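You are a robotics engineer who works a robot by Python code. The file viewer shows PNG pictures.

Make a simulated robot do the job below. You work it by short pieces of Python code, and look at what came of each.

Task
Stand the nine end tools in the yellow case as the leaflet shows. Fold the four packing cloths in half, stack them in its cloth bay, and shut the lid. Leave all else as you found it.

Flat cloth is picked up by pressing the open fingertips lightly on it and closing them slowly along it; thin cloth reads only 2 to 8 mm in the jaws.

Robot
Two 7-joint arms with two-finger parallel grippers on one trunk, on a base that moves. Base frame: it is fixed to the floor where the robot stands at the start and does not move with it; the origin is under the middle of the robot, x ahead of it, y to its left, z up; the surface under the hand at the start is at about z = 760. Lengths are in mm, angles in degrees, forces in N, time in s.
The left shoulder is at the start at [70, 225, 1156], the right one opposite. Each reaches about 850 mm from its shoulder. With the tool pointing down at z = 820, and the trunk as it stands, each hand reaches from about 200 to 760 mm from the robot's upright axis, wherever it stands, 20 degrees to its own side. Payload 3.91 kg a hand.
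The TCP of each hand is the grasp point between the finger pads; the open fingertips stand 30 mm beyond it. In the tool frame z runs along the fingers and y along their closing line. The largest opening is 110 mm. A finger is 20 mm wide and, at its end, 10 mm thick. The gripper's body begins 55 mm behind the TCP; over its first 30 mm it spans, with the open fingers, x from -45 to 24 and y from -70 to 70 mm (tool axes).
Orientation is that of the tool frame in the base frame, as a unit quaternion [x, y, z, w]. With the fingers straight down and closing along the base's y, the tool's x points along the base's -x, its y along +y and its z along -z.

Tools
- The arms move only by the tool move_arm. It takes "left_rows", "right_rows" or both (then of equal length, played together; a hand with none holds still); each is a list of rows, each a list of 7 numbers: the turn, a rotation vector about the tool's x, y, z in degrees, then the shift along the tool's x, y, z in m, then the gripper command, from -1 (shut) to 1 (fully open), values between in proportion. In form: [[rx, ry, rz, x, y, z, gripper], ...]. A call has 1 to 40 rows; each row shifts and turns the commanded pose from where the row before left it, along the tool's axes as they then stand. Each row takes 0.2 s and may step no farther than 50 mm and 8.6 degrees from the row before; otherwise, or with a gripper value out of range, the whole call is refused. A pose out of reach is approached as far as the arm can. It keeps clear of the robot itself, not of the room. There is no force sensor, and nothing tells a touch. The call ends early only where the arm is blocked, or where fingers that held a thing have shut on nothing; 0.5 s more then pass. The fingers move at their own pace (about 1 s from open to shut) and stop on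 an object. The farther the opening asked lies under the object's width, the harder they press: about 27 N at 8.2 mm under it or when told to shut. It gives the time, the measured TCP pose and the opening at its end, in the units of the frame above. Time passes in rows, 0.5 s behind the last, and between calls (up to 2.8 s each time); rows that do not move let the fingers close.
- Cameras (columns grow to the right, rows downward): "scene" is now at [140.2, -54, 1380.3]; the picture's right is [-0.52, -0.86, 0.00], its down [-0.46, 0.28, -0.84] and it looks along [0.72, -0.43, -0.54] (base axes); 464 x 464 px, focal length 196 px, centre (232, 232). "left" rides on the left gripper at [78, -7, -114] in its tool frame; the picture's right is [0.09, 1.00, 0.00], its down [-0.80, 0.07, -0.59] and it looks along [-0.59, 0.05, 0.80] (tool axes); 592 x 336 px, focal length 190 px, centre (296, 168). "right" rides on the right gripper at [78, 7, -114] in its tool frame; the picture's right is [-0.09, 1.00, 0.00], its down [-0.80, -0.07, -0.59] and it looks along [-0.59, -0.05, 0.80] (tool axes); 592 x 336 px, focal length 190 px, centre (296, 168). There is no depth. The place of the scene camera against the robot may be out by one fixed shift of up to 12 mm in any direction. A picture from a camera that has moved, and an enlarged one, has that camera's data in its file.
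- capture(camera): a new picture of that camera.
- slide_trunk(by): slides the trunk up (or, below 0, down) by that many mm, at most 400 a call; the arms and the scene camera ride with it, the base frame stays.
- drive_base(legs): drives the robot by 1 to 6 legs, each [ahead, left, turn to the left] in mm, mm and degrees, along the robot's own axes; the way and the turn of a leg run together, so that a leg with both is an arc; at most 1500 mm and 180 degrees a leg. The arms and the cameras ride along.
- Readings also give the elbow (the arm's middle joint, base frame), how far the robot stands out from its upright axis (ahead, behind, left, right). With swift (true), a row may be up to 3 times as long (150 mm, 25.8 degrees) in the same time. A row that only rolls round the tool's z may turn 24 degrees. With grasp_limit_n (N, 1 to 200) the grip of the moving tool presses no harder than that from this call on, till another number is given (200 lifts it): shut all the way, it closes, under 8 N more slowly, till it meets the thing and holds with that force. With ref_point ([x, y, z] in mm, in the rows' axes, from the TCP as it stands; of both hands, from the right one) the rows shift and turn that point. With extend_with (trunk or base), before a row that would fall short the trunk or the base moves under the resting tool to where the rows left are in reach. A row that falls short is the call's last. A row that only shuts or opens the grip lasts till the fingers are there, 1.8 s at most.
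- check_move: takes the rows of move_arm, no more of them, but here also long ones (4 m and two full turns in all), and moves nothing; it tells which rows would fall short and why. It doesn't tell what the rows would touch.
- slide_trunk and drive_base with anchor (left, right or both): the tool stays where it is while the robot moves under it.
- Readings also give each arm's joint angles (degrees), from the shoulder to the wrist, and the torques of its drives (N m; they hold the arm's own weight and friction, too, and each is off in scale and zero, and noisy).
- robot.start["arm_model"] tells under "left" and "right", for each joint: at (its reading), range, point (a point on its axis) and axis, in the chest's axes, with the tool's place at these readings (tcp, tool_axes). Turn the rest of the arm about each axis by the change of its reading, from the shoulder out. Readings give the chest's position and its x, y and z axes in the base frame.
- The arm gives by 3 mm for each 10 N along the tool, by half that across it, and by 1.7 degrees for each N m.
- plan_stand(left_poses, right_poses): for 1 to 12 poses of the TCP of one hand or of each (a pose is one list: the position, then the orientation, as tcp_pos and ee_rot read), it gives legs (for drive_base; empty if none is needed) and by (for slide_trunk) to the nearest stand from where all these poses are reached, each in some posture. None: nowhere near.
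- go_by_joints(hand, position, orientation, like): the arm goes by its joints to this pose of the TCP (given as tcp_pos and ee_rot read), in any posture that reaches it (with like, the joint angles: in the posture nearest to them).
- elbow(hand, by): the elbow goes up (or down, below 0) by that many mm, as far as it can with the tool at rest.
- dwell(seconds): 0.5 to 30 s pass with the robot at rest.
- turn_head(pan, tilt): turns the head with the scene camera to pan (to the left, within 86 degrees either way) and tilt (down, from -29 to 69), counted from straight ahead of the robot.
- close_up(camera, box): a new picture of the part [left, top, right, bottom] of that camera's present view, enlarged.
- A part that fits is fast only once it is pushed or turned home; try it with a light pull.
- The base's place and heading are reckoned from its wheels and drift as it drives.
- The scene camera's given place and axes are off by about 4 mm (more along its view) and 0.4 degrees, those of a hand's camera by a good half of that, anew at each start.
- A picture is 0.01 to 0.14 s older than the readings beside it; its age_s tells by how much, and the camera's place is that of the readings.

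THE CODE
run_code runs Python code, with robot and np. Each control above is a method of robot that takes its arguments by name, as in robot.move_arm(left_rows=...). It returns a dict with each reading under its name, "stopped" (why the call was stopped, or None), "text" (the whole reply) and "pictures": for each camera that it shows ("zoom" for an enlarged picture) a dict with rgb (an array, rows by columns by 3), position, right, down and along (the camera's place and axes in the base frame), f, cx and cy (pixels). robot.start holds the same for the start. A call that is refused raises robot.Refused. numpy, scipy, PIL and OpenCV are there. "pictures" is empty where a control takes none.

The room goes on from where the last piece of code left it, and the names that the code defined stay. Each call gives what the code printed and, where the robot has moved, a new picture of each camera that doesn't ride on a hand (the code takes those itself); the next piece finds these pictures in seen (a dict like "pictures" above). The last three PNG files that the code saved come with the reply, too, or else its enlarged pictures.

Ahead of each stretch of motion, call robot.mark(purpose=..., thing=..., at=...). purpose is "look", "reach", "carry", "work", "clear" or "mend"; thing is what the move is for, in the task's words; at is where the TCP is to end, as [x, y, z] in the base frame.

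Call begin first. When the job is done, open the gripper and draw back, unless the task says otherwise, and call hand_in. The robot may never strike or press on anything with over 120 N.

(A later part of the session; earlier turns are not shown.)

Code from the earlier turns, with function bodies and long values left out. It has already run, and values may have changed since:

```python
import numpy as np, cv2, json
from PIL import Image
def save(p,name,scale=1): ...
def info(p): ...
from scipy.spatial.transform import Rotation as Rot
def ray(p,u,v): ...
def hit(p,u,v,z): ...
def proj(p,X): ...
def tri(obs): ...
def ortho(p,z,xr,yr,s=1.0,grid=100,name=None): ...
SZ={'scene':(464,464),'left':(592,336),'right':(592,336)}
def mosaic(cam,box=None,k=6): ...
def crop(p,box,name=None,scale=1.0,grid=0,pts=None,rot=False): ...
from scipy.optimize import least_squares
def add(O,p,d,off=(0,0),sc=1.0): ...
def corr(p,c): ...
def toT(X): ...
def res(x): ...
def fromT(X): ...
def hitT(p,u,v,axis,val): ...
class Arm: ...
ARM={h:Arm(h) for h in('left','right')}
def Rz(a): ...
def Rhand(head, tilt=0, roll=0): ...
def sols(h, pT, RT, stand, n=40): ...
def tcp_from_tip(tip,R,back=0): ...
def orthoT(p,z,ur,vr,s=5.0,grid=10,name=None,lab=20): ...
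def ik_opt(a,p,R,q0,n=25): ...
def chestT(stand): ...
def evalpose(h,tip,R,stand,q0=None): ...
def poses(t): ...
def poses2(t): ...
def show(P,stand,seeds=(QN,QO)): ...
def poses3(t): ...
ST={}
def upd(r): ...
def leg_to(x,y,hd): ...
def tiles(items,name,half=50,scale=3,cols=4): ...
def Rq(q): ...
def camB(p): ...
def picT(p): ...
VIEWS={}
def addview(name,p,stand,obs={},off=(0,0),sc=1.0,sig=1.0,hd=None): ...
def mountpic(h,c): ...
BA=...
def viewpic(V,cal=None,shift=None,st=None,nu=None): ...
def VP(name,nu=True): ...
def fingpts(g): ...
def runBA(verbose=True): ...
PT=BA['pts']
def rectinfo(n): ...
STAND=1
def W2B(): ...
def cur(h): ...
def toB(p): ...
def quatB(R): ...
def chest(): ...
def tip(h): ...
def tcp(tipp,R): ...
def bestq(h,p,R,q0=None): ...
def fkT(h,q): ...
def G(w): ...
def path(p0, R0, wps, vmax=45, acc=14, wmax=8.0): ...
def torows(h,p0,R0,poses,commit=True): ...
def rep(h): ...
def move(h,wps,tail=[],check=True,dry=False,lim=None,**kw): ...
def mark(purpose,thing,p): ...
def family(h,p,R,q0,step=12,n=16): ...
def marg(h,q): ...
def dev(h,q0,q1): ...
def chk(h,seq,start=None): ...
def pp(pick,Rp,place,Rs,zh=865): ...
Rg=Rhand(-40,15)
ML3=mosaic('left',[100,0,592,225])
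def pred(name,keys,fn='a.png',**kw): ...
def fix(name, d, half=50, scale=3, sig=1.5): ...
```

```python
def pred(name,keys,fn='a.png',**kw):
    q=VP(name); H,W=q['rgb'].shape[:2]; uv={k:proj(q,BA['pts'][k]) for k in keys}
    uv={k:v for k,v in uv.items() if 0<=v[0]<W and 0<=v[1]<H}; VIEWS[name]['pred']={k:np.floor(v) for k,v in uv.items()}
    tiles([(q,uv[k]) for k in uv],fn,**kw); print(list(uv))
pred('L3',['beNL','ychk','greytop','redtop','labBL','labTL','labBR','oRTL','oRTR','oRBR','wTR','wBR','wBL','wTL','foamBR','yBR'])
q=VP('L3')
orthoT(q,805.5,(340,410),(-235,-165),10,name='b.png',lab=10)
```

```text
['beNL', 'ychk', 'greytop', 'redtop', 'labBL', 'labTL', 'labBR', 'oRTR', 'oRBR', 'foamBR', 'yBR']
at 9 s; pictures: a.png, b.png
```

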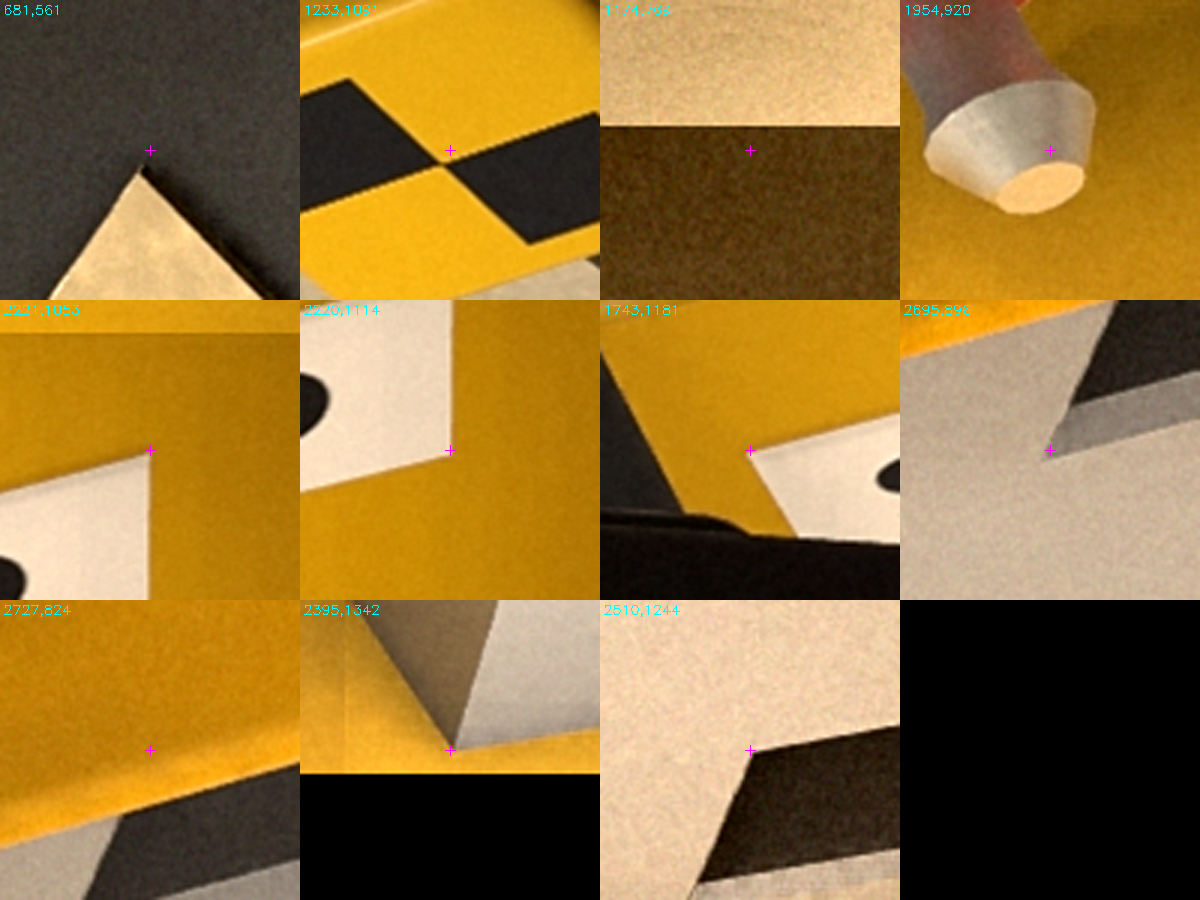

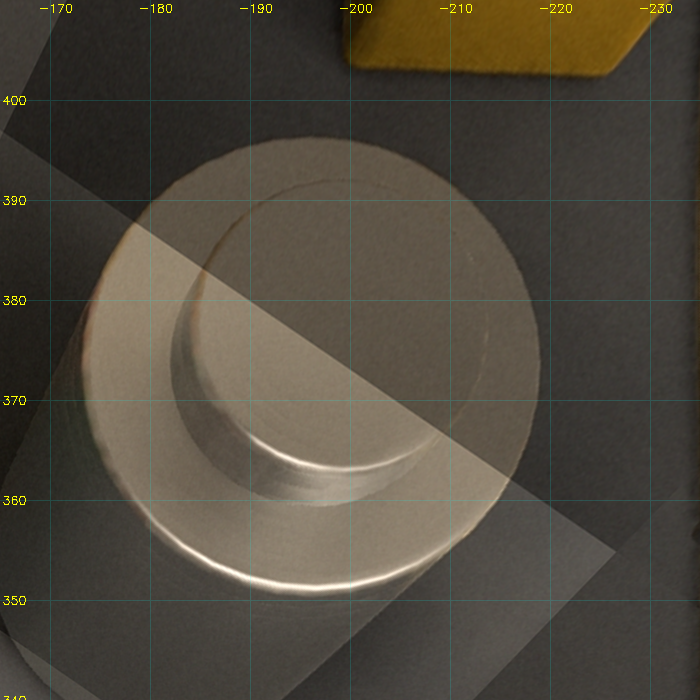

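```python
fix('L3',{'beNL':(141,169),'ychk':(443,163),'redtop':(1041,187),'labTL':(451,455),'oRTR':(1043,461),'foamBR':(454,750),'yBR':(752,753)})
def fixo(name,key,X,sig=1.5):
    u,v=proj(VP(name),np.array(X,float)); VIEWS[name]['obs'][key]=(u,v,sig)
fixo('L3','greytop',(377.5,-198.9,805.5))
runBA(); print(PT['greytop'],PT['ychk'],PT['redtop'],PT['beNL'])
def cyl(c,r,zs):
    t=np.linspace(0,2*np.pi,73); return [np.stack([c[0]+r*np.cos(t),c[1]+r*np.sin(t),np.full_like(t,z)],1) for z in zs]
def box(c,du,dv,yaw,zs,vert=True):
    k=np.array([[1,1],[1,-1],[-1,-1],[-1,1],[1,1]])*[du/2,dv/2]@Rz(yaw)[:2,:2].T+np.array(c[:2])
    L=[np.c_[k,np.full(5,z)] for z in zs]
    if vert and len(zs)>1: L+=[np.array([[*p,zs[0]],[*p,zs[-1]]]) for p in k[:4]]
    return L
def over(q,lines,name=None,size=800,pad=40,bx=None,col=(0,255,255)):
    uv=[proj(q,l) for l in lines]; a=np.vstack(uv)
    if bx is None: bx=[*(a.min(0)-pad),*(a.max(0)+pad)]
    H,W=q['rgb'].shape[:2]; x0,y0,x1,y1=max(0,int(bx[0])),max(0,int(bx[1])),min(W,int(bx[2])),min(H,int(bx[3]))
    s=size/max(x1-x0,y1-y0); im=q['rgb'][y0:y1,x0:x1].astype(np.float32); im=(255*np.clip(im/np.percentile(im,99),0,1)**0.7).astype(np.uint8)
    im=cv2.resize(im,None,fx=s,fy=s,interpolation=cv2.INTER_CUBIC); ov=im.copy()
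    for l in uv: cv2.polylines(ov,[np.round((((l-[x0,y0])*s)-0.5)*16).astype(np.int32)],False,col,1,cv2.LINE_AA,4)
    im=cv2.addWeighted(im,0.4,ov,0.6,0)
    if name: Image.fromarray(im).save(name)
    return im
q=VP('L3'); g=PT['greytop']
over(q,cyl(g,22.7,[760.3,800.3])+cyl(g,14.7,[g[2]]),'a.png')
over(q,box((391.5,-96.5),35,60,-14.5,[760.3,800.3]),'b.png')
```

```text
cal {'scene': array([ 0.18,  0.48,  1.54, -0.32, -0.2 ,  0.07]), 'left': array([-0.12, -2.43, -2.29,  0.11,  0.07,  0.13]), 'right': array([-1.35,  1.15,  0.7 , -0.03, -0.05, -0.37])} shift [-2.67  1.26 -2.92] fg [  9.57  55.57  29.94   0.01  20.78 -61.51  26.24  47.84] stands {0: array([ 1.45, -0.42,  0.17]), 1: array([0., 0., 0.])}
S0 rms 0.64 max 2.0 [-0.14 -0.15 -0.15  0.01 -0.04  0.04]
L0 rms 0.70 max 2.9 [-0.06 -0.19  0.07  0.02 -0.    0.02]
R0 rms 0.84 max 3.3 [-0.07  0.12 -0.02 -0.   -0.01 -0.02]
S2 rms 1.60 max 8.9 [ 0.14  0.16  0.17 -0.02  0.03 -0.03]
L2 rms 1.26 max 8.2 [ 0.02 -0.07 -0.02  0.01  0.04  0.01]
R2 rms 0.64 max 1.7 [-0.03  0.16 -0.09 -0.02  0.   -0.  ]
L3 rms 0.52 max 0.9 [ 0.16 -0.08 -0.03 -0.01 -0.01  0.03]
left rms 1.12 max 2.5 
right rms 0.74 max 2.1 
[ 376.4 -197.9  807. ] [ 457.7 -239.1  806.4] [ 459.1 -105.5  825.2] [ 318.4 -264.9  762.2]
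at 9 s; pictures: a.png, b.png
```

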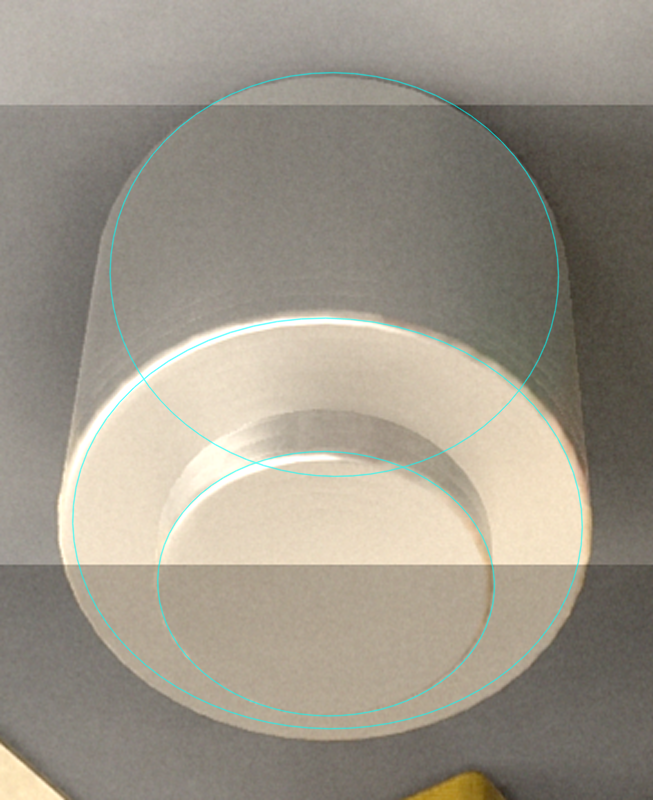

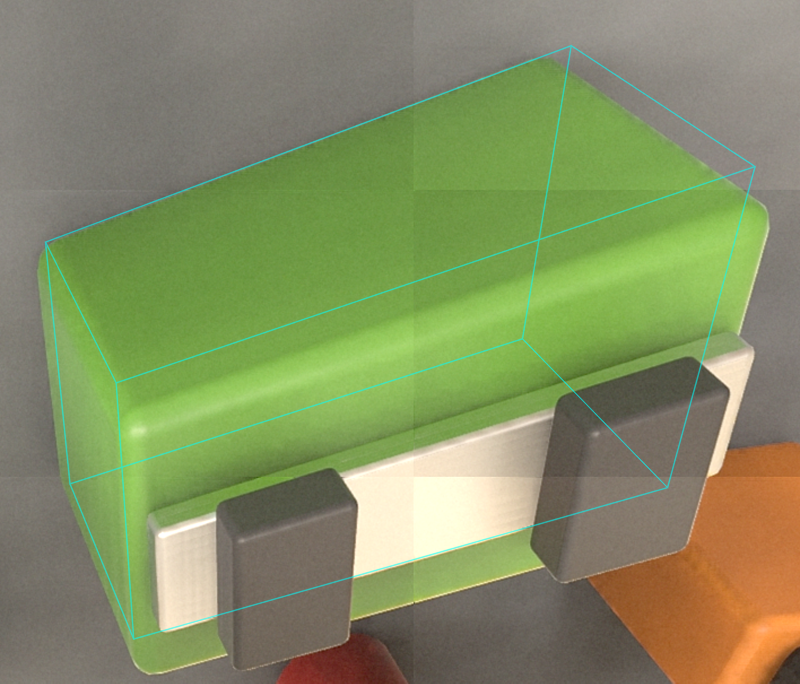

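```python
for n in('g','y','w','oL','oR','lab'): print(n,rectinfo(n))
gp=np.array([376.4,-197.9,787.0])
# the grip's centre lies 7 mm up the finger from the tip
def grip_tip(c,z,R,up=7): 
    d=R[:,2]; return np.array([c[0]+d[0]*up,c[1]+d[1]*up,z])
tp=grip_tip(gp,787,Rg); print(tp)
move('left',[dict(p=tcp(tp,Rg),R=Rg,v=18,w=70)],tail=[70,0])
HOLD=dict(h='left',pose=cur('left'))
ML4=mosaic('left',[197,56,395,224]); save(ML4,'a.png',0.8)
```

```text
g (array([747.7, 107.5, 797.4]), np.float64(65.3), np.float64(39.6), np.float64(0.51))
y (array([747.8,  28.1, 797.4]), np.float64(41.9), np.float64(39.5), np.float64(-0.12))
w (array([651.2, 108. , 797.5]), np.float64(49.9), np.float64(30.5), np.float64(0.04))
oL (array([554.3, 187.6, 797.4]), np.float64(31.4), np.float64(21.4), np.float64(-0.39))
oR (array([554.3,  28.1, 797.5]), np.float64(32.1), np.float64(21.3), np.float64(-0.08))
lab (array([ 651.5, -104.5,  767.8]), np.float64(119.6), np.float64(34.7), np.float64(0.05))
[ 377.8 -199.1  787. ]
6 rows; stopped: None t 11.6
left tip [ 377.6 -199.   786.7] head -39.9 tilt 15.0 roll -0.3 w 46.8 q [  83.  -12. -109.   99.  -67.  -23.  154.] elbow [ 413.  110. 1156.] chest z 1195.9
at 12 s; pictures: scene, a.png
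```

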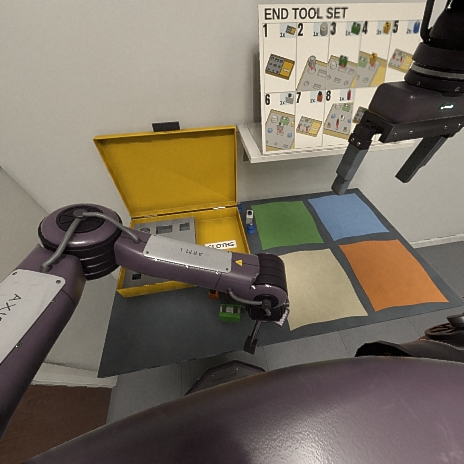

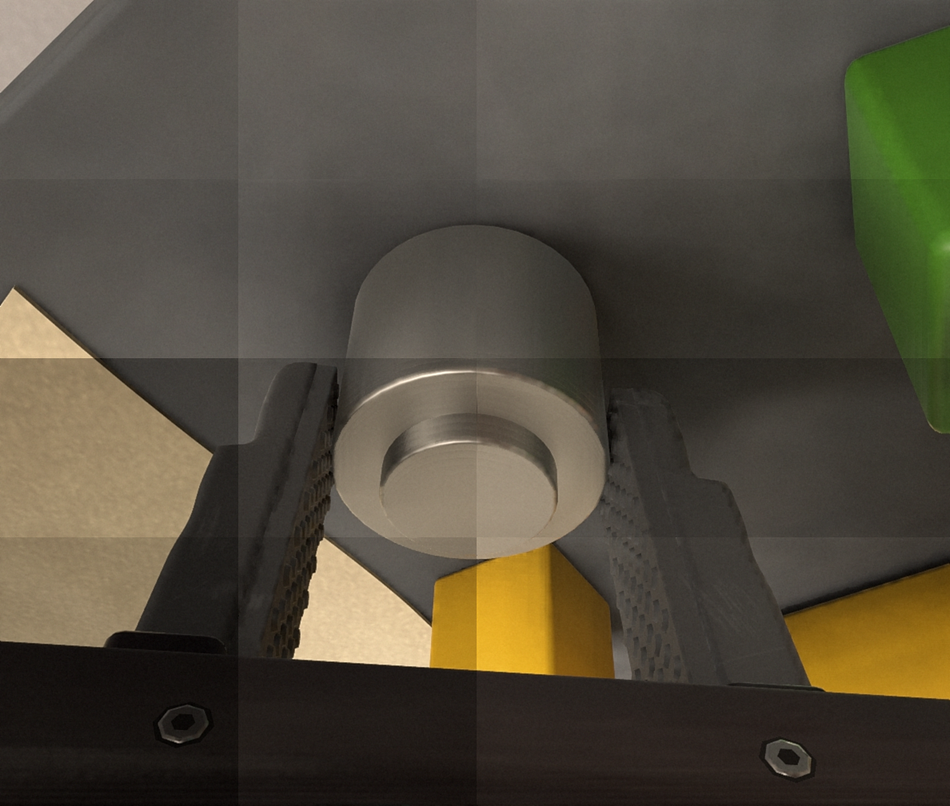

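```python
ZT=761.2
def held(h,c,yaw=0):
    p,R=cur(h); HOLD.clear(); HOLD.update(h=h,R=R,ob=R.T@(np.array([c[0],c[1],ZT])-p),yaw=yaw,p=p)
def at(c,z,dyaw):
    R=Rz(dyaw)@HOLD['R']; return dict(p=np.array([c[0],c[1],z])-R@HOLD['ob'],R=R)
def objnow():
    p,R=cur(HOLD['h']); return p+R@HOLD['ob']
held('left',gp)
POCK={'grey':(747.7,187.7)}
mark('carry','grey end tool',at(POCK['grey'],778,75)['p'])
move('left',[dict(**at(gp,855,0),r=35),dict(**at(POCK['grey'],852,75),r=35),dict(**at(POCK['grey'],810,75),v=20)])
print(objnow())
ML5=mosaic('left',[100,0,592,225]); crop(ML5,[0,0,3552,1350],'a.png',0.5)
```

```text
19 rows; stopped: None t 16.6
left tip [749.2 187.4 836.3] head 34.8 tilt 15.2 roll -0.0 w 46.8 q [  89.   10. -111.   39.  -68.    2.  152.] elbow [ 415.  228. 1185.] chest z 1195.7
[747.9 186.7 810.7]
at 17 s; pictures: scene, a.png
```

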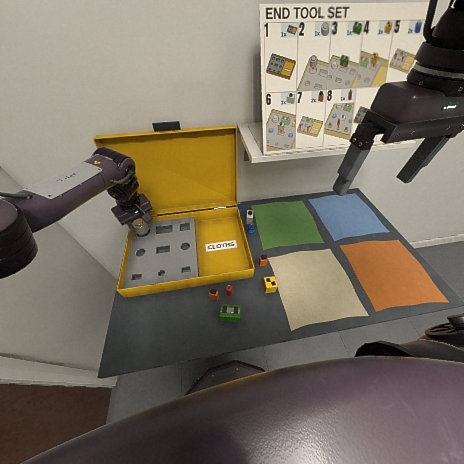

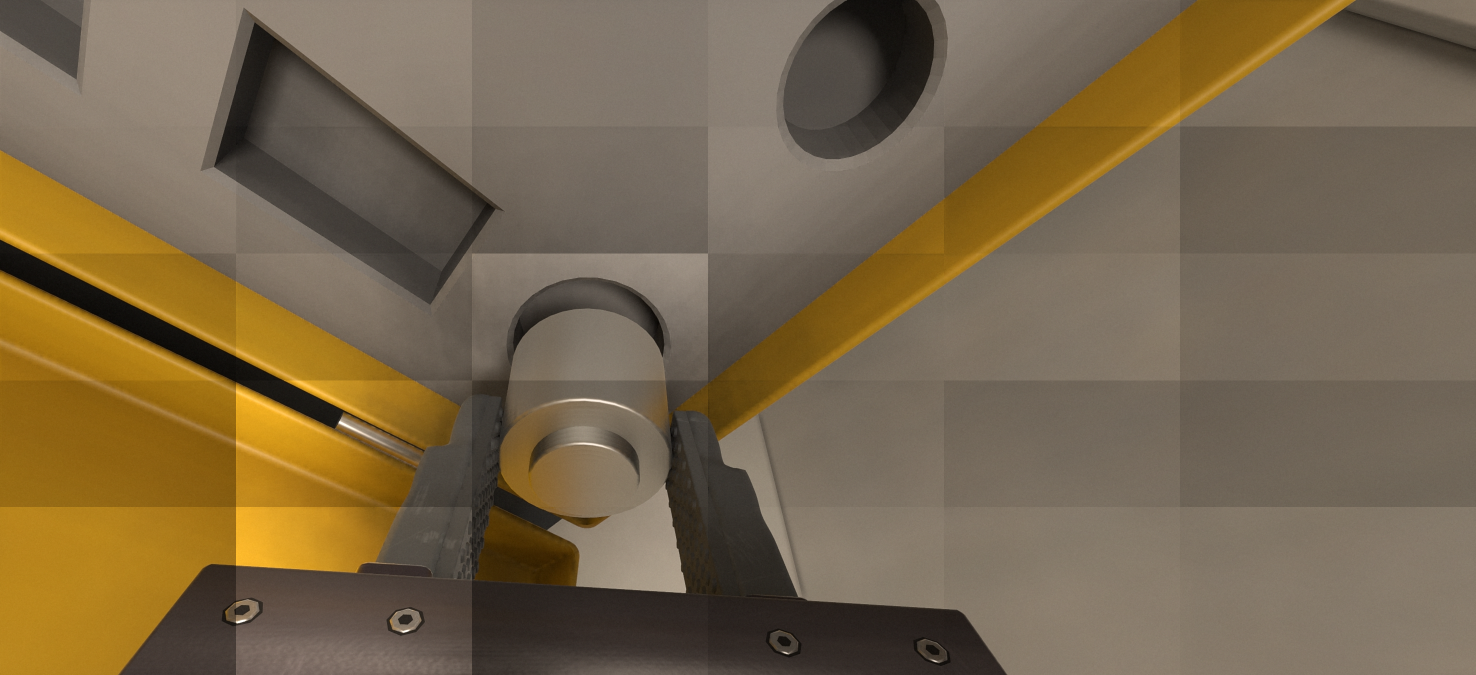

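```python
addview('L5',ML5,1)
pred('L5',['gTL','gTR','gBR','gBL','yTL','yBL','h3' if 'h3' in PT else 'wTL','wTR'])
q=VP('L5'); o=objnow()
over(q,cyl(POCK['grey'],27.2,[797.4])+cyl(o,23.7,[o[2],o[2]+39.5])+cyl(o,14.7,[o[2]+45.8]),'b.png',size=1000)
```

```text
['gTL', 'gTR', 'gBL', 'yTL']
at 17 s; pictures: a.png, b.png
```

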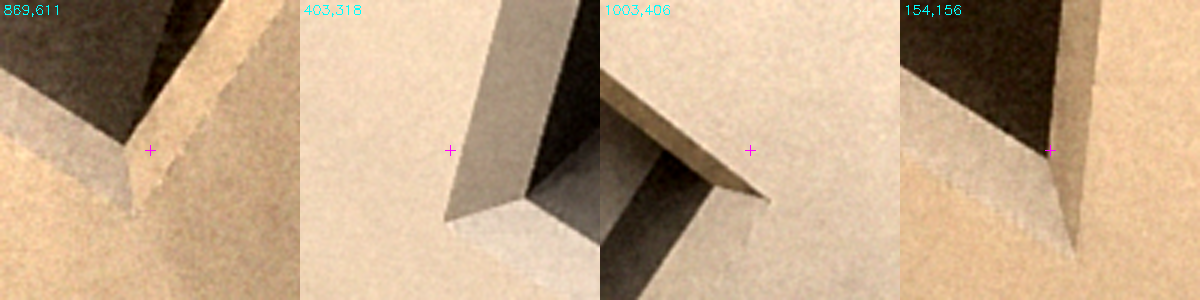

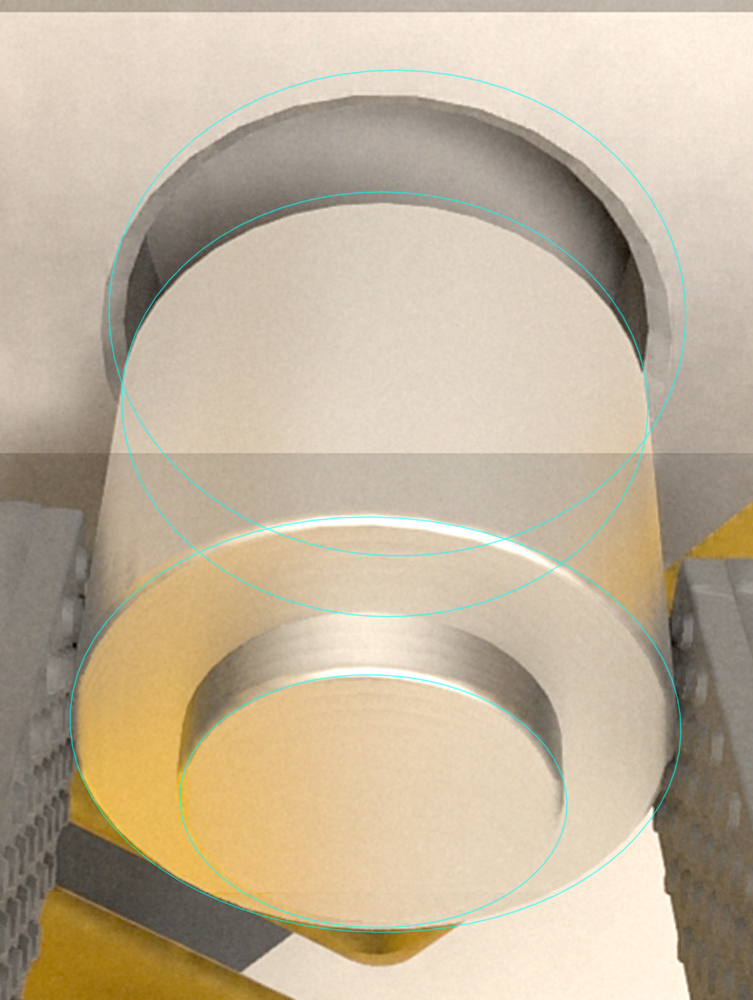

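```python
from scipy.ndimage import map_coordinates, gaussian_filter
def mosaic(cam,box=None,k=6):
    W,H=SZ[cam]; base=robot.capture(camera=cam)['pictures'][cam]
    if box is None: box=[0,0,W,H]
    tw,th=W/k,H/k
    nx=max(1,int(np.ceil((box[2]-box[0]-4)/(tw-4)-1e-6))); ny=max(1,int(np.ceil((box[3]-box[1]-4)/(th-4)-1e-6)))
    f=base['f']*k; cx=(base['cx']-box[0])*k; cy=(base['cy']-box[1])*k
    OW,OH=int((box[2]-box[0])*k),int((box[3]-box[1])*k)
    M0=np.array([[k,0,cx-k*base['cx']+0.5*k-0.5],[0,k,cy-k*base['cy']+0.5*k-0.5]])
    ref=cv2.warpAffine(np.ascontiguousarray(base['rgb']),M0,(OW,OH),flags=cv2.INTER_LINEAR,borderMode=cv2.BORDER_REPLICATE).astype(np.float32)
    acc=np.zeros((OH,OW,3),np.float32); ws=np.zeros((OH,OW),np.float32)+1e-6
    yy,xx=np.mgrid[:H,:W]; wt=np.minimum(np.minimum(xx+1,W-xx),np.minimum(yy+1,H-yy)).clip(0,30).astype(np.float32)
    for y in np.linspace(box[1],max(box[1],box[3]-th),ny):
        for x in np.linspace(box[0],max(box[0],box[2]-tw),nx):
            x=min(x,W-tw); y=min(y,H-th)
            z=robot.close_up(camera=cam,box=[float(x),float(y),float(x+tw),float(y+th)])['pictures']['zoom']; s=f/z['f']
            M=np.array([[s,0,cx-s*z['cx']+0.5*s-0.5],[0,s,cy-s*z['cy']+0.5*s-0.5]])
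            w=cv2.warpAffine(np.ascontiguousarray(z['rgb']),M,(OW,OH),flags=cv2.INTER_CUBIC,borderMode=cv2.BORDER_REPLICATE).astype(np.float32)
            m=cv2.warpAffine(wt,M,(OW,OH),flags=cv2.INTER_LINEAR); sel=m>0
            a,b=w[sel][::37].mean(1),ref[sel][::37].mean(1); ok=(a>15)&(a<230)&(b<230)
            g=np.median(b[ok]/a[ok]) if ok.sum()>50 else 1
            acc[sel]+=w[sel]*g*m[sel][:,None]; ws[sel]+=m[sel]
    p=dict(base); p.update(rgb=np.clip(acc/ws[...,None],0,255).astype(np.uint8),f=f,cx=cx,cy=cy,cam=cam); return p
CASE=dict(c=np.array([651.2,107.9]),yaw=0.0,zf=797.4,c_=2.0,ch=2.0,pu=96.67,pv=80.0,
  dims={'grey':[50.5],'green':[38,63],'yellow':[38,38],'blueL':[32],'white':[28,47],'blueR':[32],'orL':[18,28],'red':[20],'orR':[18,28]})
CELL={'grey':(1,1),'green':(1,0),'yellow':(1,-1),'blueL':(0,1),'white':(0,0),'blueR':(0,-1),'orL':(-1,1),'red':(-1,0),'orR':(-1,-1)}
def pc(n,C=None):
    C=C or CASE; i,j=CELL[n]; return C['c']+Rz(C['yaw'])[:2,:2]@np.array([i*C['pu'],j*C['pv']])
def outline(d,grow,n=None):
    # points and outward normals of a circle or rectangle about the origin
    if len(d)==1:
        t=np.linspace(0,2*np.pi,64,endpoint=False); N=np.stack([np.cos(t),np.sin(t)],1); return N*(d[0]/2+grow),N
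    P=[];N=[]; s=np.linspace(-.8,.8,14)
    for ax in(0,1):
        for sg in(1,-1):
            p=np.zeros((14,2)); p[:,ax]=sg*(d[ax]/2+grow); p[:,1-ax]=s*(d[1-ax]/2+grow); nn=np.zeros((14,2)); nn[:,ax]=sg; P.append(p);N.append(nn)
    return np.vstack(P),np.vstack(N)
def case_edges(C,names):
    P=[];N=[];K=[]; R2=Rz(C['yaw'])[:2,:2]
    for n in names:
        for kind,(gr,z) in enumerate(((C['c_'],C['zf']),(0,C['zf']-C['ch']))):
            p,nn=outline(C['dims'][n],gr); P.append(np.c_[p@R2.T+pc(n,C),np.full(len(p),z)]); N.append(np.c_[nn@R2.T,np.zeros(len(p))]); K+=[kind]*len(p)
    return np.vstack(P),np.vstack(N),np.array(K)
def case_lines(C=None,names=None,floor=False):
    C=C or CASE; L=[]
    for n in names or CELL:
        d=C['dims'][n]
        for gr,z in ((C['c_'],C['zf']),(0,C['zf']-C['ch']))+(((0,C['zf']-20),) if floor else ()):
            L+=cyl(pc(n,C),d[0]/2+gr,[z]) if len(d)==1 else box(pc(n,C),d[0]+2*gr,d[1]+2*gr,C['yaw'],[z])
    return L
def grads(q,sg=1.1):
    if 'gx' not in q['cache']:
        L=np.log(q['rgb'].astype(np.float32)+12); L=cv2.GaussianBlur(L,(0,0),sg)
        q['cache']['gx']=np.gradient(L,axis=1); q['cache']['gy']=np.gradient(L,axis=0)
    return q['cache']['gx'],q['cache']['gy']
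def gdir(q,uv,n):
    gx,gy=grads(q); H,W=gx.shape[:2]; sh=uv.shape[:-1]; mx=(uv[...,0]-0.5).astype(np.float32).reshape(-1,sh[-1]); my=(uv[...,1]-0.5).astype(np.float32).reshape(-1,sh[-1])
    a=cv2.remap(gx,mx,my,cv2.INTER_LINEAR).reshape(*sh,3); b=cv2.remap(gy,mx,my,cv2.INTER_LINEAR).reshape(*sh,3)
    return np.sqrt(((a*n[...,0:1]+b*n[...,1:2])**2).mean(-1))
def imnormal(q,P,Tn):
    d=proj(q,P+0.2*Tn)-proj(q,P); d/=np.linalg.norm(d,axis=1)[:,None]+1e-9; return np.stack([-d[:,1],d[:,0]],1)
def hullmask(q,hulls,grow=6):
    m=np.zeros(q['rgb'].shape[:2],np.uint8)
    for Hh in hulls:
        Hh=np.asarray(Hh); Hh=Hh[(Hh-q['position'])@q['along']>5]
        if len(Hh)>2: cv2.fillConvexPoly(m,cv2.convexHull(np.clip(proj(q,Hh),-20000,20000).astype(np.int32)),1)
    return cv2.dilate(m,np.ones((2*grow+1,2*grow+1),np.uint8))>0
def corners(xr,yr,zr): return np.array([[x,y,z] for x in xr for y in yr for z in zr],float)
def handhulls(p,R,w):
    L=[corners((-45,21),(-62,62),(-100,-55))]
    for s in(1,-1): L+=[corners((-10.5,10.5),(s*w/2,s*(w/2+11)),(0,30.5)),corners((-11,11),(s*w/2,s*(w/2+17)),(-55,5))]
    return [l@R.T+p for l in L]
def shot(name,h,bx=[0,0,592,225]):
    m=mosaic(h,bx); addview(name,m,STAND); V=VIEWS[name]; V['p']['cache']={}; V['pose']=cur(h); V['w']=ST[h+'_width']; return VP(name)
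def moved(q,x,about):
    r=dict(q); R=Rot.from_rotvec(np.radians(x[3:6])).as_matrix(); r['position']=R@(q['position']-about)+about+x[:3]
    for k in('right','down','along'): r[k]=R@q[k]
    return r
def visible(q,P,mask):
    uv=proj(q,P); H,W=mask.shape; ok=(uv[:,0]>8)&(uv[:,0]<W-8)&(uv[:,1]>8)&(uv[:,1]<H-8)&((P-q['position'])@q['along']>10)
    ok[ok]=~mask[uv[ok,1].astype(int),uv[ok,0].astype(int)]; return ok
def search(q,uv,n,w,thr=0.008):
    ts=np.arange(-w,w+.01,0.5); g=gdir(q,uv[:,None,:]+ts[None,:,None]*n[:,None,:],n[:,None,:])
    pk=np.zeros_like(g,bool); pk[:,1:-1]=(g[:,1:-1]>=g[:,:-2])&(g[:,1:-1]>g[:,2:])
    sc=np.where(pk,np.minimum(g,0.04)**0.7*np.exp(-0.5*(ts/(w*0.8))**2),0); i=sc.argmax(1); gg=g[np.arange(len(g)),i]
    return uv+ts[i][:,None]*n,(sc.max(1)>0)&(gg>thr)
def fitcase(name,hulls,free=[],names=None,rng_=4,verbose=True,C=None):
    C=dict(C or CASE); C['dims']={k:list(v) for k,v in C['dims'].items()}; V=VIEWS[name]; q0=VP(name,False); names=names or list(CELL)
    about=V['pose'][0] if 'pose' in V else np.array([650,108,800.])
    mask=hullmask(q0,(handhulls(*V['pose'],V['w']) if 'pose' in V else [])+hulls)
    P,N,K=case_edges(C,names); Tn=np.cross([0,0,1.],N)
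    fn=np.c_[-N[:,:2]*C['ch'],np.full(len(N),C['c_'])]; fn/=np.linalg.norm(fn,axis=1)[:,None]; vd=q0['position']-P; dist=np.linalg.norm(vd,axis=1)
    wid=(fn*vd).sum(1)/dist*2.8*q0['f']/dist
    use=visible(q0,P,mask)&np.where(K==1,wid>4,(wid>4)|(wid<1))&(dist<420)
    n=imnormal(q0,P,Tn); g=np.arange(-rng_,rng_+.01,.5); best=(-1,None); Pu=P[use][::2]; nu=n[use][::2]
    for dz in g:
        D=np.array([[a,b,dz] for a in g for b in g]); sc=np.sqrt(np.minimum(gdir(q0,proj(q0,Pu[None]-D[:,None]),nu[None]),0.05)).mean(1)*(1-0.002*(D**2).sum(1))
        if sc.max()>best[0]: best=(sc.max(),D[sc.argmax()])
    x=np.r_[best[1],0,0,0,np.zeros(len(free))]
    def mk(x):
        D=dict(C); D['dims']={k:list(v) for k,v in C['dims'].items()}
        for f_,v in zip(free,x[6:]):
            if isinstance(f_,tuple):
                for nm in ({'blueL':['blueL','blueR'],'orL':['orL','orR']}.get(f_[0],[f_[0]])): D['dims'][nm][f_[1]]+=v
            else: D[f_]=D[f_]+v
        return D
    for w in(6,4,3):
        q=moved(q0,x,about); P=case_edges(mk(x),names)[0][use]; e,ok=search(q,proj(q,P),n[use],w)
        def res(x): return np.r_[((proj(moved(q0,x,about),case_edges(mk(x),names)[0][use])-e)*n[use]).sum(1)[ok]/3,x[:6]/[2,2,1.5,.25,.25,.6],x[6:]/1.5]
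        s=least_squares(res,x,loss='cauchy',f_scale=0.5); x=s.x
    if verbose:
        with np.printoptions(precision=2): print(name,'n',use.sum(),ok.sum(),'med px',np.median(abs(s.fun[:ok.sum()]))*3,'camera really at',x[:6],dict(zip(free,x[6:].round(2).tolist())))
    V['fit']=(x[:6],about); return moved(q0,x,about),mk(x)
def corrected(name,X):
    x,about=VIEWS[name]['fit']; return Rot.from_rotvec(np.radians(x[3:6])).apply(np.asarray(X,float)-about)+about+x[:3]
q=shot('L5b','left'); o=objnow()
qf,C2=fitcase('L5b',[np.vstack(cyl(o,25,[o[2],o[2]+47]))],free=['c_','ch',('grey',0),('green',0),('green',1),('blueL',0),('yellow',0),('yellow',1)])
over(qf,case_lines(C2,['grey','green','yellow','blueL'],True),'a.png',size=1500,bx=[300,0,2600,1100]); print(corrected('L5b',o),pc('grey'))
```

```text
L5b n 295 248 med px 0.3897892718146621 camera really at [-1.94 -0.15 -0.52  0.01  0.01 -0.1 ] {'c_': 0.02, 'ch': 0.04, ('grey', 0): -0.39, ('green', 0): 0.02, ('green', 1): 0.04, ('blueL', 0): 0.17, ('yellow', 0): 0.1, ('yellow', 1): 0.01}
[746.  186.6 810.2] [747.9 187.9]
at 17 s; pictures: a.png
```

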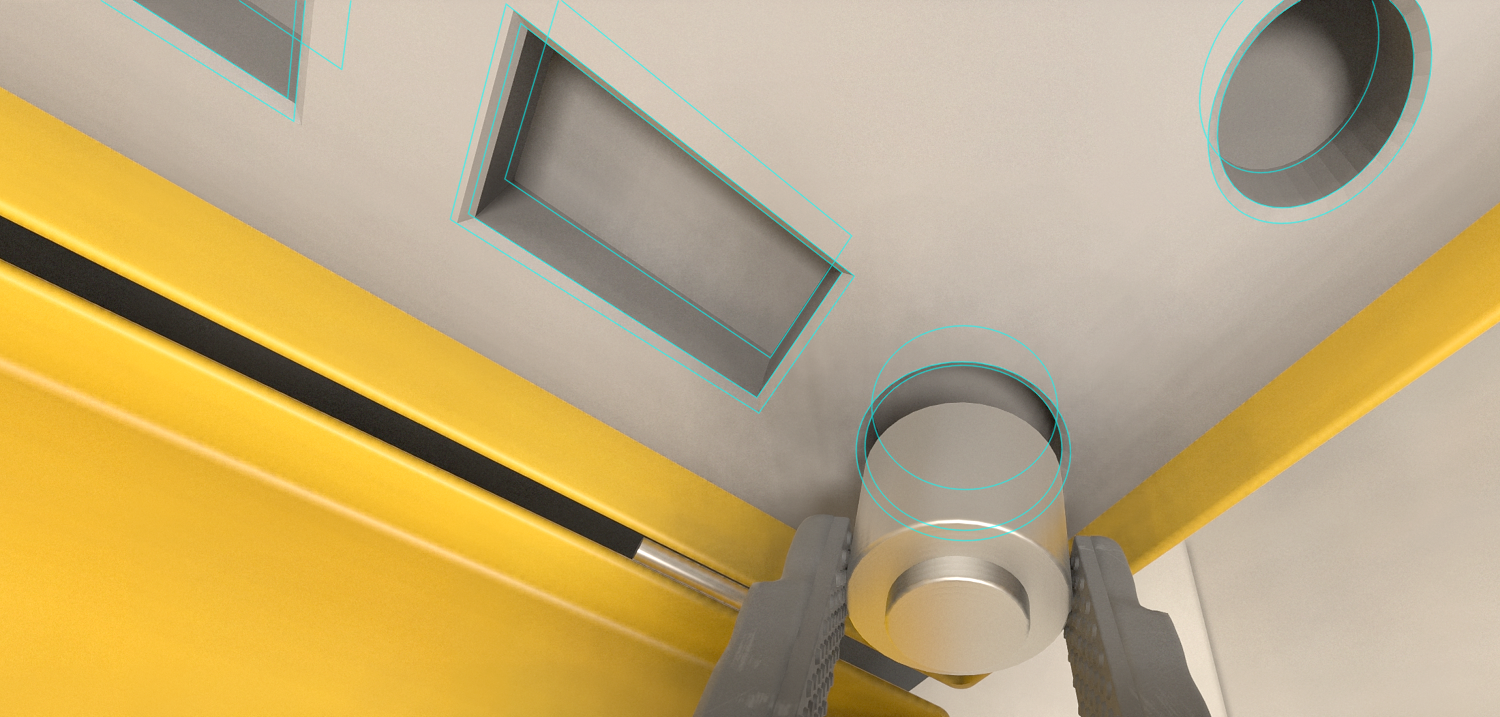

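```python
CASE['dims']['green']=[38,61.6]; CASE['pv']=79.7; CASE['dims']['grey']=[50.1]
hl=[np.vstack(cyl(o,25,[o[2],o[2]+47]))]
for i in range(2):
    qf,CASE=fitcase('L5b',hl,free=['c_','ch','pu','pv',('grey',0),('green',0),('green',1),('blueL',0),('yellow',0),('yellow',1)])
print(CASE)
a=over(qf,case_lines(CASE,['grey','green','yellow','blueL']),size=1500,bx=[300,0,2600,1100])
oc=corrected('L5b',o); print(oc,pc('grey'))
b=over(qf,cyl(oc,23.4,[oc[2],oc[2]+39.5])+cyl(oc,14.6,[oc[2]+45.8])+case_lines(CASE,['grey']),'b.png',size=900)
Image.fromarray(a).save('a.png')
```

```text
L5b n 294 267 med px 0.11422352603720617 camera really at [-1.95 -0.72 -0.22  0.03 -0.01 -0.11] {'c_': 0.02, 'ch': 0.06, 'pu': 0.17, 'pv': -0.13, ('grey', 0): 0.08, ('green', 0): 0.07, ('green', 1): 0.39, ('blueL', 0): 0.24, ('yellow', 0): 0.25, ('yellow', 1): -1.32}
L5b n 295 270 med px 0.09316125659422043 camera really at [-1.93 -0.7  -0.07  0.01 -0.   -0.11] {'c_': 0.0, 'ch': -0.02, 'pu': 0.1, 'pv': 0.07, ('grey', 0): 0.05, ('green', 0): 0.04, ('green', 1): 0.07, ('blueL', 0): 0.04, ('yellow', 0): 0.04, ('yellow', 1): -0.88}
{'c': array([651.2, 107.9]), 'yaw': 0.0, 'zf': 797.4, 'c_': np.float64(2.0190327230634484), 'ch': np.float64(2.0416026082683625), 'pu': np.float64(96.9345141024059), 'pv': np.float64(79.64510098558165), 'dims': {'grey': [np.float64(50.22799700393457)], 'green': [np.float64(38.11681052007168), np.float64(62.06815143622692)], 'yellow': [np.float64(38.28789837038072), np.float64(35.80622853511676)], 'blueL': [np.float64(32.27321705914516)], 'white': [28, 47], 'blueR': [np.float64(32.27321705914516)], 'orL': [18, 28], 'red': [20], 'orR': [18, 28]}}
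[746.  186.  810.7] [748.1 187.5]
at 17 s; pictures: b.png, a.png
```

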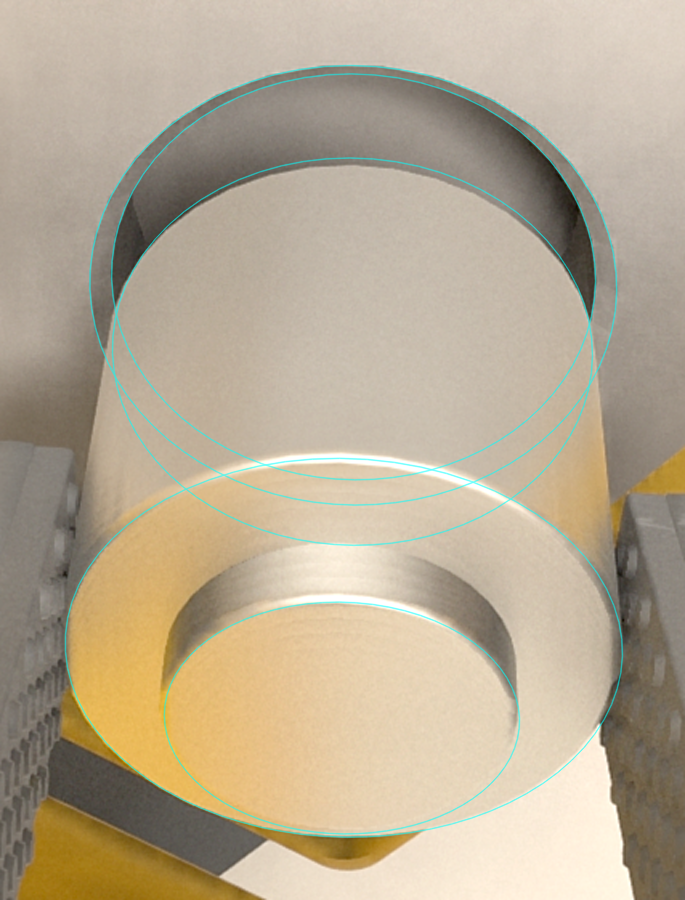

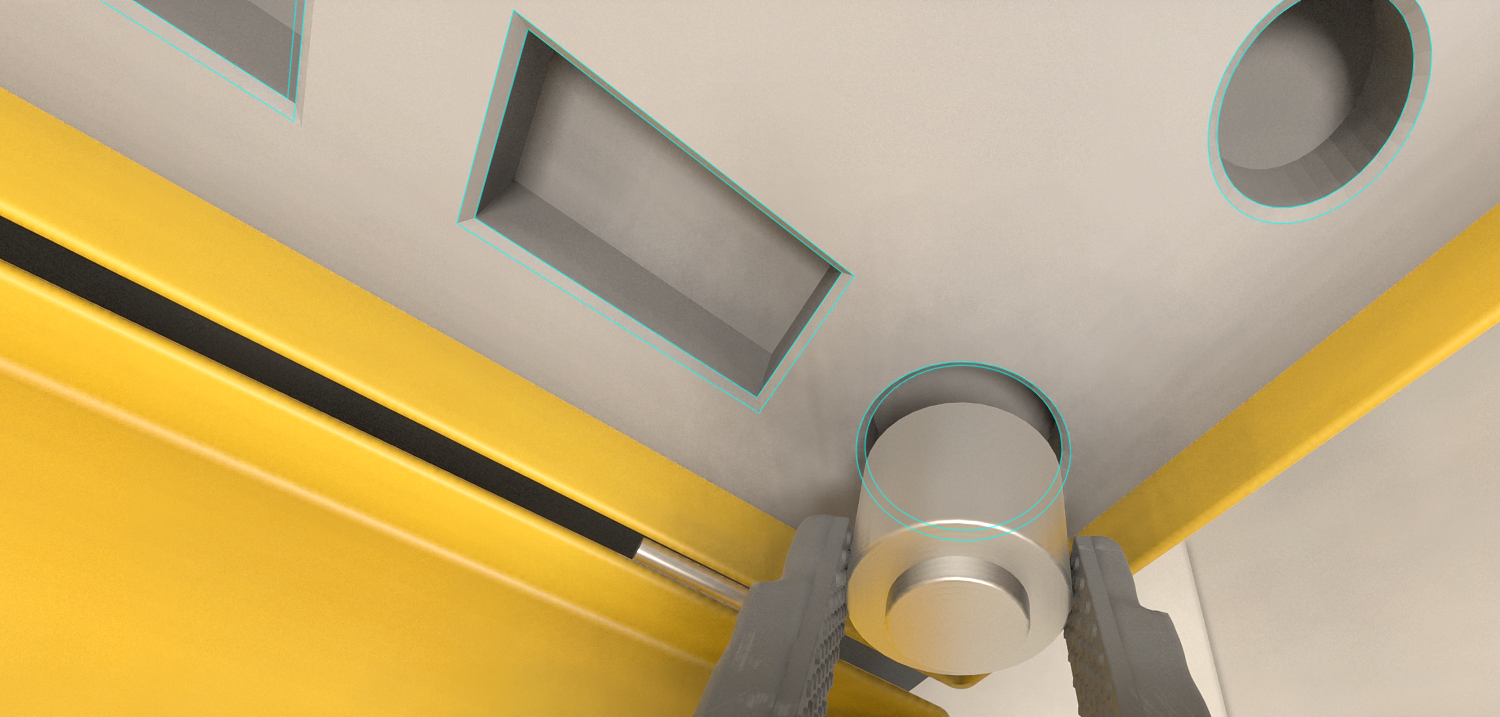

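```python
CASE['dims']['yellow']=[38.3,38.7]
def insert(h,d,dyaw=0,zrel=778.0,zo=None,v=7):
    p,R=cur(h); o=objnow(); R2=Rz(dyaw)@R; base=o+np.array([d[0],d[1],0])-R2@HOLD['ob']
    return move(h,[dict(p=base+[0,0,(CASE['zf']+6)-zo],R=R2,v=8,r=2),dict(p=base+[0,0,zrel-zo],v=v)])
d=pc('grey')-oc[:2]; print(d)
insert('left',d,zo=oc[2])
q=shot('L6','left',[100,0,492,225]); o=objnow(); print(o,ST['left_joint torques'])
qf,_=fitcase('L6',[np.vstack(cyl(o,25,[o[2]+18,o[2]+47]))]); oc=corrected('L6',o); print(oc,pc('grey'))
over(qf,cyl(oc,23.4,[oc[2]+39.5])+cyl(oc,14.6,[oc[2]+45.8])+case_lines(CASE,['grey']),'a.png',size=800,pad=150)
```

```text
[2.1 1.5]
5 rows; stopped: None t 17.9
left tip [751.9 189.  803.6] head 34.9 tilt 15.1 roll -0.0 w 46.8 q [  85.    7. -112.   33.  -65.    3.  150.] elbow [ 416.  213. 1163.] chest z 1195.7
[750.6 188.2 778.1] [25.6, -0.02, 3.95, -2.17, 0.6, -0.58, -0.04]
L6 n 266 247 med px 0.46405278782002723 camera really at [-2.14 -0.74  0.63  0.01 -0.02 -0.09] {}
[748.4 187.5 778.7] [748.1 187.5]
at 18 s; pictures: scene, a.png
```

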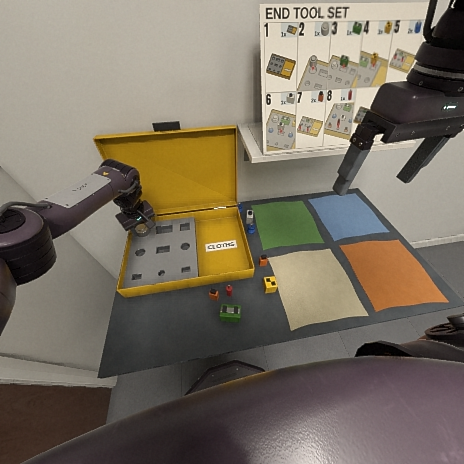

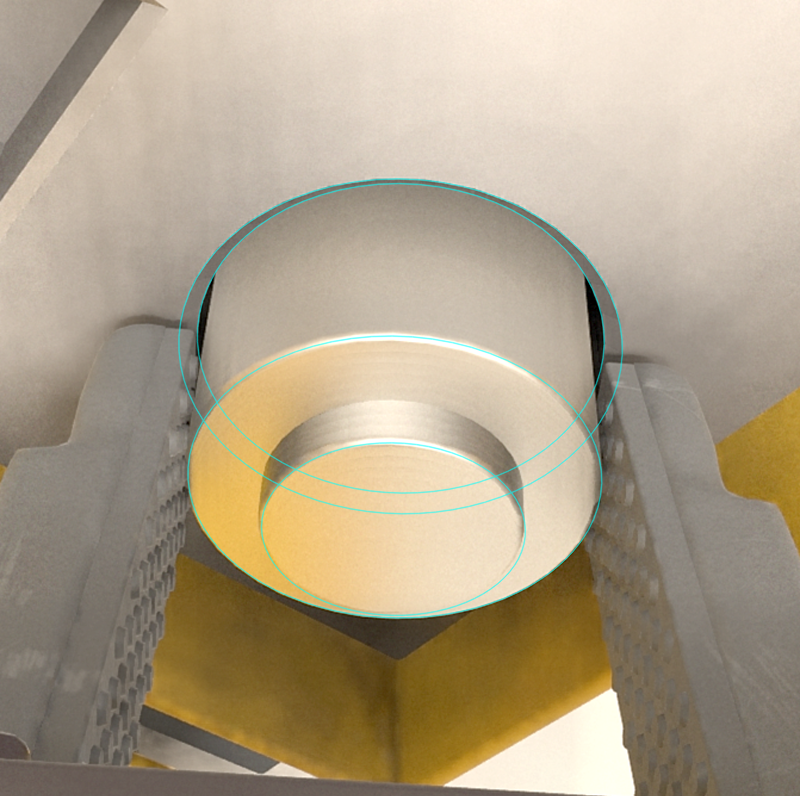

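```python
def release(h,w,up=85,then=[],**kw):
    p0,R0=cur(h)
    poses=[(p0,R0,w)]*2+path(p0,R0,[dict(p=p0+[0,0,28],v=16,r=8,w=w)]+(then or [dict(p=p0+[0,0,up])]),**kw)
    rows=torows(h,p0,R0,poses,False); c=robot.check_move(**{h+'_rows':rows})['text']
    if 'every row is in reach' not in c: print(c); return
    torows(h,p0,R0,poses); r=upd(robot.move_arm(**{h+'_rows':rows})); print(len(rows),'rows; stopped:',r['stopped'],'t',r['time']); rep(h)
p0,R0=cur('left')
Rgr=Rhand(-14.5,15); ph=tcp([391,-97,885],Rgr); q1,m=bestq('left',ph,Rgr)
Rc,oc_=chest()
for end in ([700,170,900],[640,150,930]):
    Re=Rhand(15,15); qs,e=ARM['left'].ik(Rc.T@(tcp(end,Re)-oc_),Rc.T@Re,np.array(ST['left_joint angles'])); print('start',qs.round(),e)
    for q in family('left',ph,Rgr,q1,n=25)[::2]: print(q.round(),round(marg('left',q)),fkT('left',q)[2][3].round(),dev('left',qs,q))
print(chk('left',[((752,189,870),R0)]+pp((391,-97),Rhand(-104.5,10),(750,108),Rhand(-90,10))))
```

```text
start [  98.   25. -107.   69.  -71.   -0.  145.] 0.025933899283375132
[   9.    4.  -58.  125.   -0. -115.   39.] 0 [179. 175. 900.] (172, 828)
start [ 101.   32. -103.   88.  -77.   -4.  155.] 0.044933745293684324
[   9.    4.  -58.  125.   -0. -115.   39.] 0 [179. 175. 900.] (149, 878)
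left hand would fall short: row 5, 6, 7 (row 5: joint 3 at its end (1 is at the shoulder); short by 7.0 mm and 0.0 degrees; another posture of the arm reaches the last pose; with extend_with the robot looks for a place from which the rows are in reach)
at 18 s; pictures: scene
```

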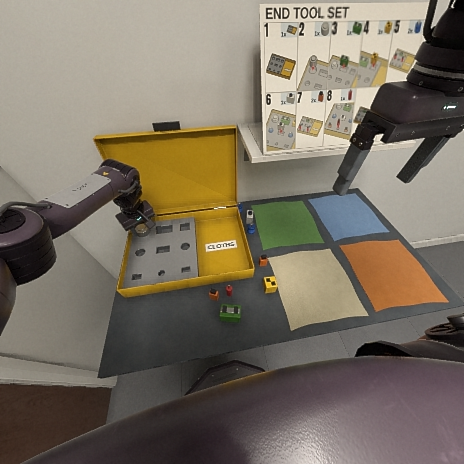

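```python
for end,Re in (([720,170,875],Rhand(15,25)),([660,130,880],Rhand(0,25))):
    qs,e=ARM['left'].ik(Rc.T@(tcp(end,Re)-oc_),Rc.T@Re,np.array(ST['left_joint angles'])); print('start',qs.round(),e)
    for q in family('left',tcp(end,Re),Re,qs,n=30)[::4]: print(q.round(),round(marg('left',q)),fkT('left',q)[2][3].round())
for t in(22,28):
  for z in(787,870):
    R=Rhand(-14.5,t); q,m=bestq('left',tcp([391,-97,z],R),R); print(t,z,q.round(),m,fkT('left',q)[2][[3,5]].round())
    R=Rhand(-3,t); q,m=bestq('left',tcp([458,-239,z],R),R); print(' y',q.round(),m,fkT('left',q)[2][[3,5]].round())
```

```text
start [  96.   27. -110.   74.  -61.  -12.  148.] 0.0005785915157201972
[ 115.   13. -147.   80.  -38.    8.  170.] 0 [ 391.  248. 1305.]
[ 101.   25. -118.   76.  -57.   -7.  152.] 20 [ 388.  304. 1237.]
[ 81.  29. -85.  71. -71. -26. 137.] 13 [ 378.  321. 1157.]
[ 63.  25. -52.  68. -80. -49. 123.] 4 [ 365.  302. 1079.]
[ 49.  13. -21.  67. -82. -74. 105.] 2 [ 349.  250. 1016.]
[ 39.   5.  -7.  75. -60. -88.  74.] 24 [322. 209. 975.]
[ 33.   3.  -9.  82. -25. -90.  42.] 25 [300. 197. 955.]
[ 32.   2. -15.  83.  11. -90.  12.] 25 [296. 191. 951.]
[ 35.  -0. -20.  78.  47. -89. -19.] 23 [310. 177. 961.]
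start [  98.   35. -110.   93.  -60.  -14.  142.] 0.0005178629236025098
[ 61.  32. -55.  88. -84. -42. 124.] 0 [ 343.  334. 1076.]
[ 80.  37. -85.  91. -71. -26. 133.] 13 [ 355.  354. 1155.]
[ 104.   32. -118.   94.  -55.  -11.  146.] 26 [ 366.  337. 1248.]
[ 122.   17. -146.   97.  -33.    1.  162.] 1 [ 370.  271. 1333.]
22 787 [ 11.  18. -69. 119.  -0. -92.  52.] 22.622259320487615 [[180. 250. 912.]
 [311. -76. 991.]]
 y [ 25. -12. -73.  84.   1. -93.  65.] 11.236616141753533 [[ 255.  100.  935.]
 [ 376. -235.  991.]]
22 870 [  12.   12.  -65.  127.    1. -106.   46.] 8.52209875601875 [[ 190.  219.  907.]
 [ 311.  -76. 1074.]]
 y [  28.  -15.  -71.   91.    9. -105.   56.] 7.999549746071281 [[ 271.   86.  948.]
 [ 376. -235. 1074.]]
28 787 [ 21.  23. -80. 121.  -1. -88.  63.] 22.969108501067993 [[218. 278. 932.]
 [291. -71. 981.]]
 y [ 29.  -9. -80.  86.   1. -91.  72.] 13.907714646543761 [[ 272.  115.  941.]
 [ 355. -234.  981.]]
28 870 [  18.   18.  -72.  130.    1. -102.   54.] 13.320962816848933 [[ 212.  250.  921.]
 [ 291.  -71. 1064.]]
 y [  31.  -12.  -76.   94.    4. -102.   64.] 10.835892334154954 [[ 282.  100.  950.]
 [ 355. -234. 1064.]]
at 18 s; pictures: none, as the robot has not moved
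```

```python
Re=Rhand(20,27); end=[745,182,870]
qs,e=ARM['left'].ik(Rc.T@(tcp(end,Re)-oc_),Rc.T@Re,np.array(ST['left_joint angles']))
F=family('left',tcp(end,Re),Re,qs,n=30); print([ (round(marg('left',q)),round(fkT('left',q)[2][3][2])) for q in F[::2]])
mark('clear','grey end tool',tcp(end,Re))
release('left',54,then=[dict(p=tcp(end,Re),R=Re,w=82)])
mark('reach','green end tool',tcp([391,-97,787],Rhand(-14.5,25)))
r=upd(robot.elbow(hand='left',by=960-ST['left_elbow'][2])); print(r['stopped'],r['time']); rep('left')
s2=pp((391,-97),Rhand(-14.5,25),(750,108),Rhand(0,25),875); s3=pp((458,-239),Rhand(-3,25),(750,28),Rhand(0,25),875)
print(chk('left',s2+s3))
```

```text
[(5, 1008), (12, 990), (18, 977), (22, 968), (25, 964), (27, 963), (28, 966), (30, 974), (32, 987), (22, 1007), (13, 1034), (10, 1066), (11, 1100), (13, 1136), (18, 1174), (23, 1211), (14, 1247), (3, 1279)]
8 rows; stopped: None t 21.0
left tip [745.  182.6 869.4] head 20.0 tilt 26.9 roll -0.3 w 81.8 q [  96.   24. -113.   68.  -59.  -11.  151.] elbow [ 392.  297. 1218.] chest z 1195.6
None 24.0
left tip [744.9 182.5 869.6] head 20.0 tilt 26.8 roll -0.2 w 81.8 q [ 41.   9. -13.  71. -48. -83.  72.] elbow [327. 227. 985.] chest z 1196.2
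left hand would fall short: row 7, 8, 9 (row 7: the arm would meet the robot's body; short by 45.0 mm and 0.0 degrees; another posture of the arm reaches the last pose; with extend_with the robot looks for a place from which the rows are in reach)
at 24 s; pictures: scene
```

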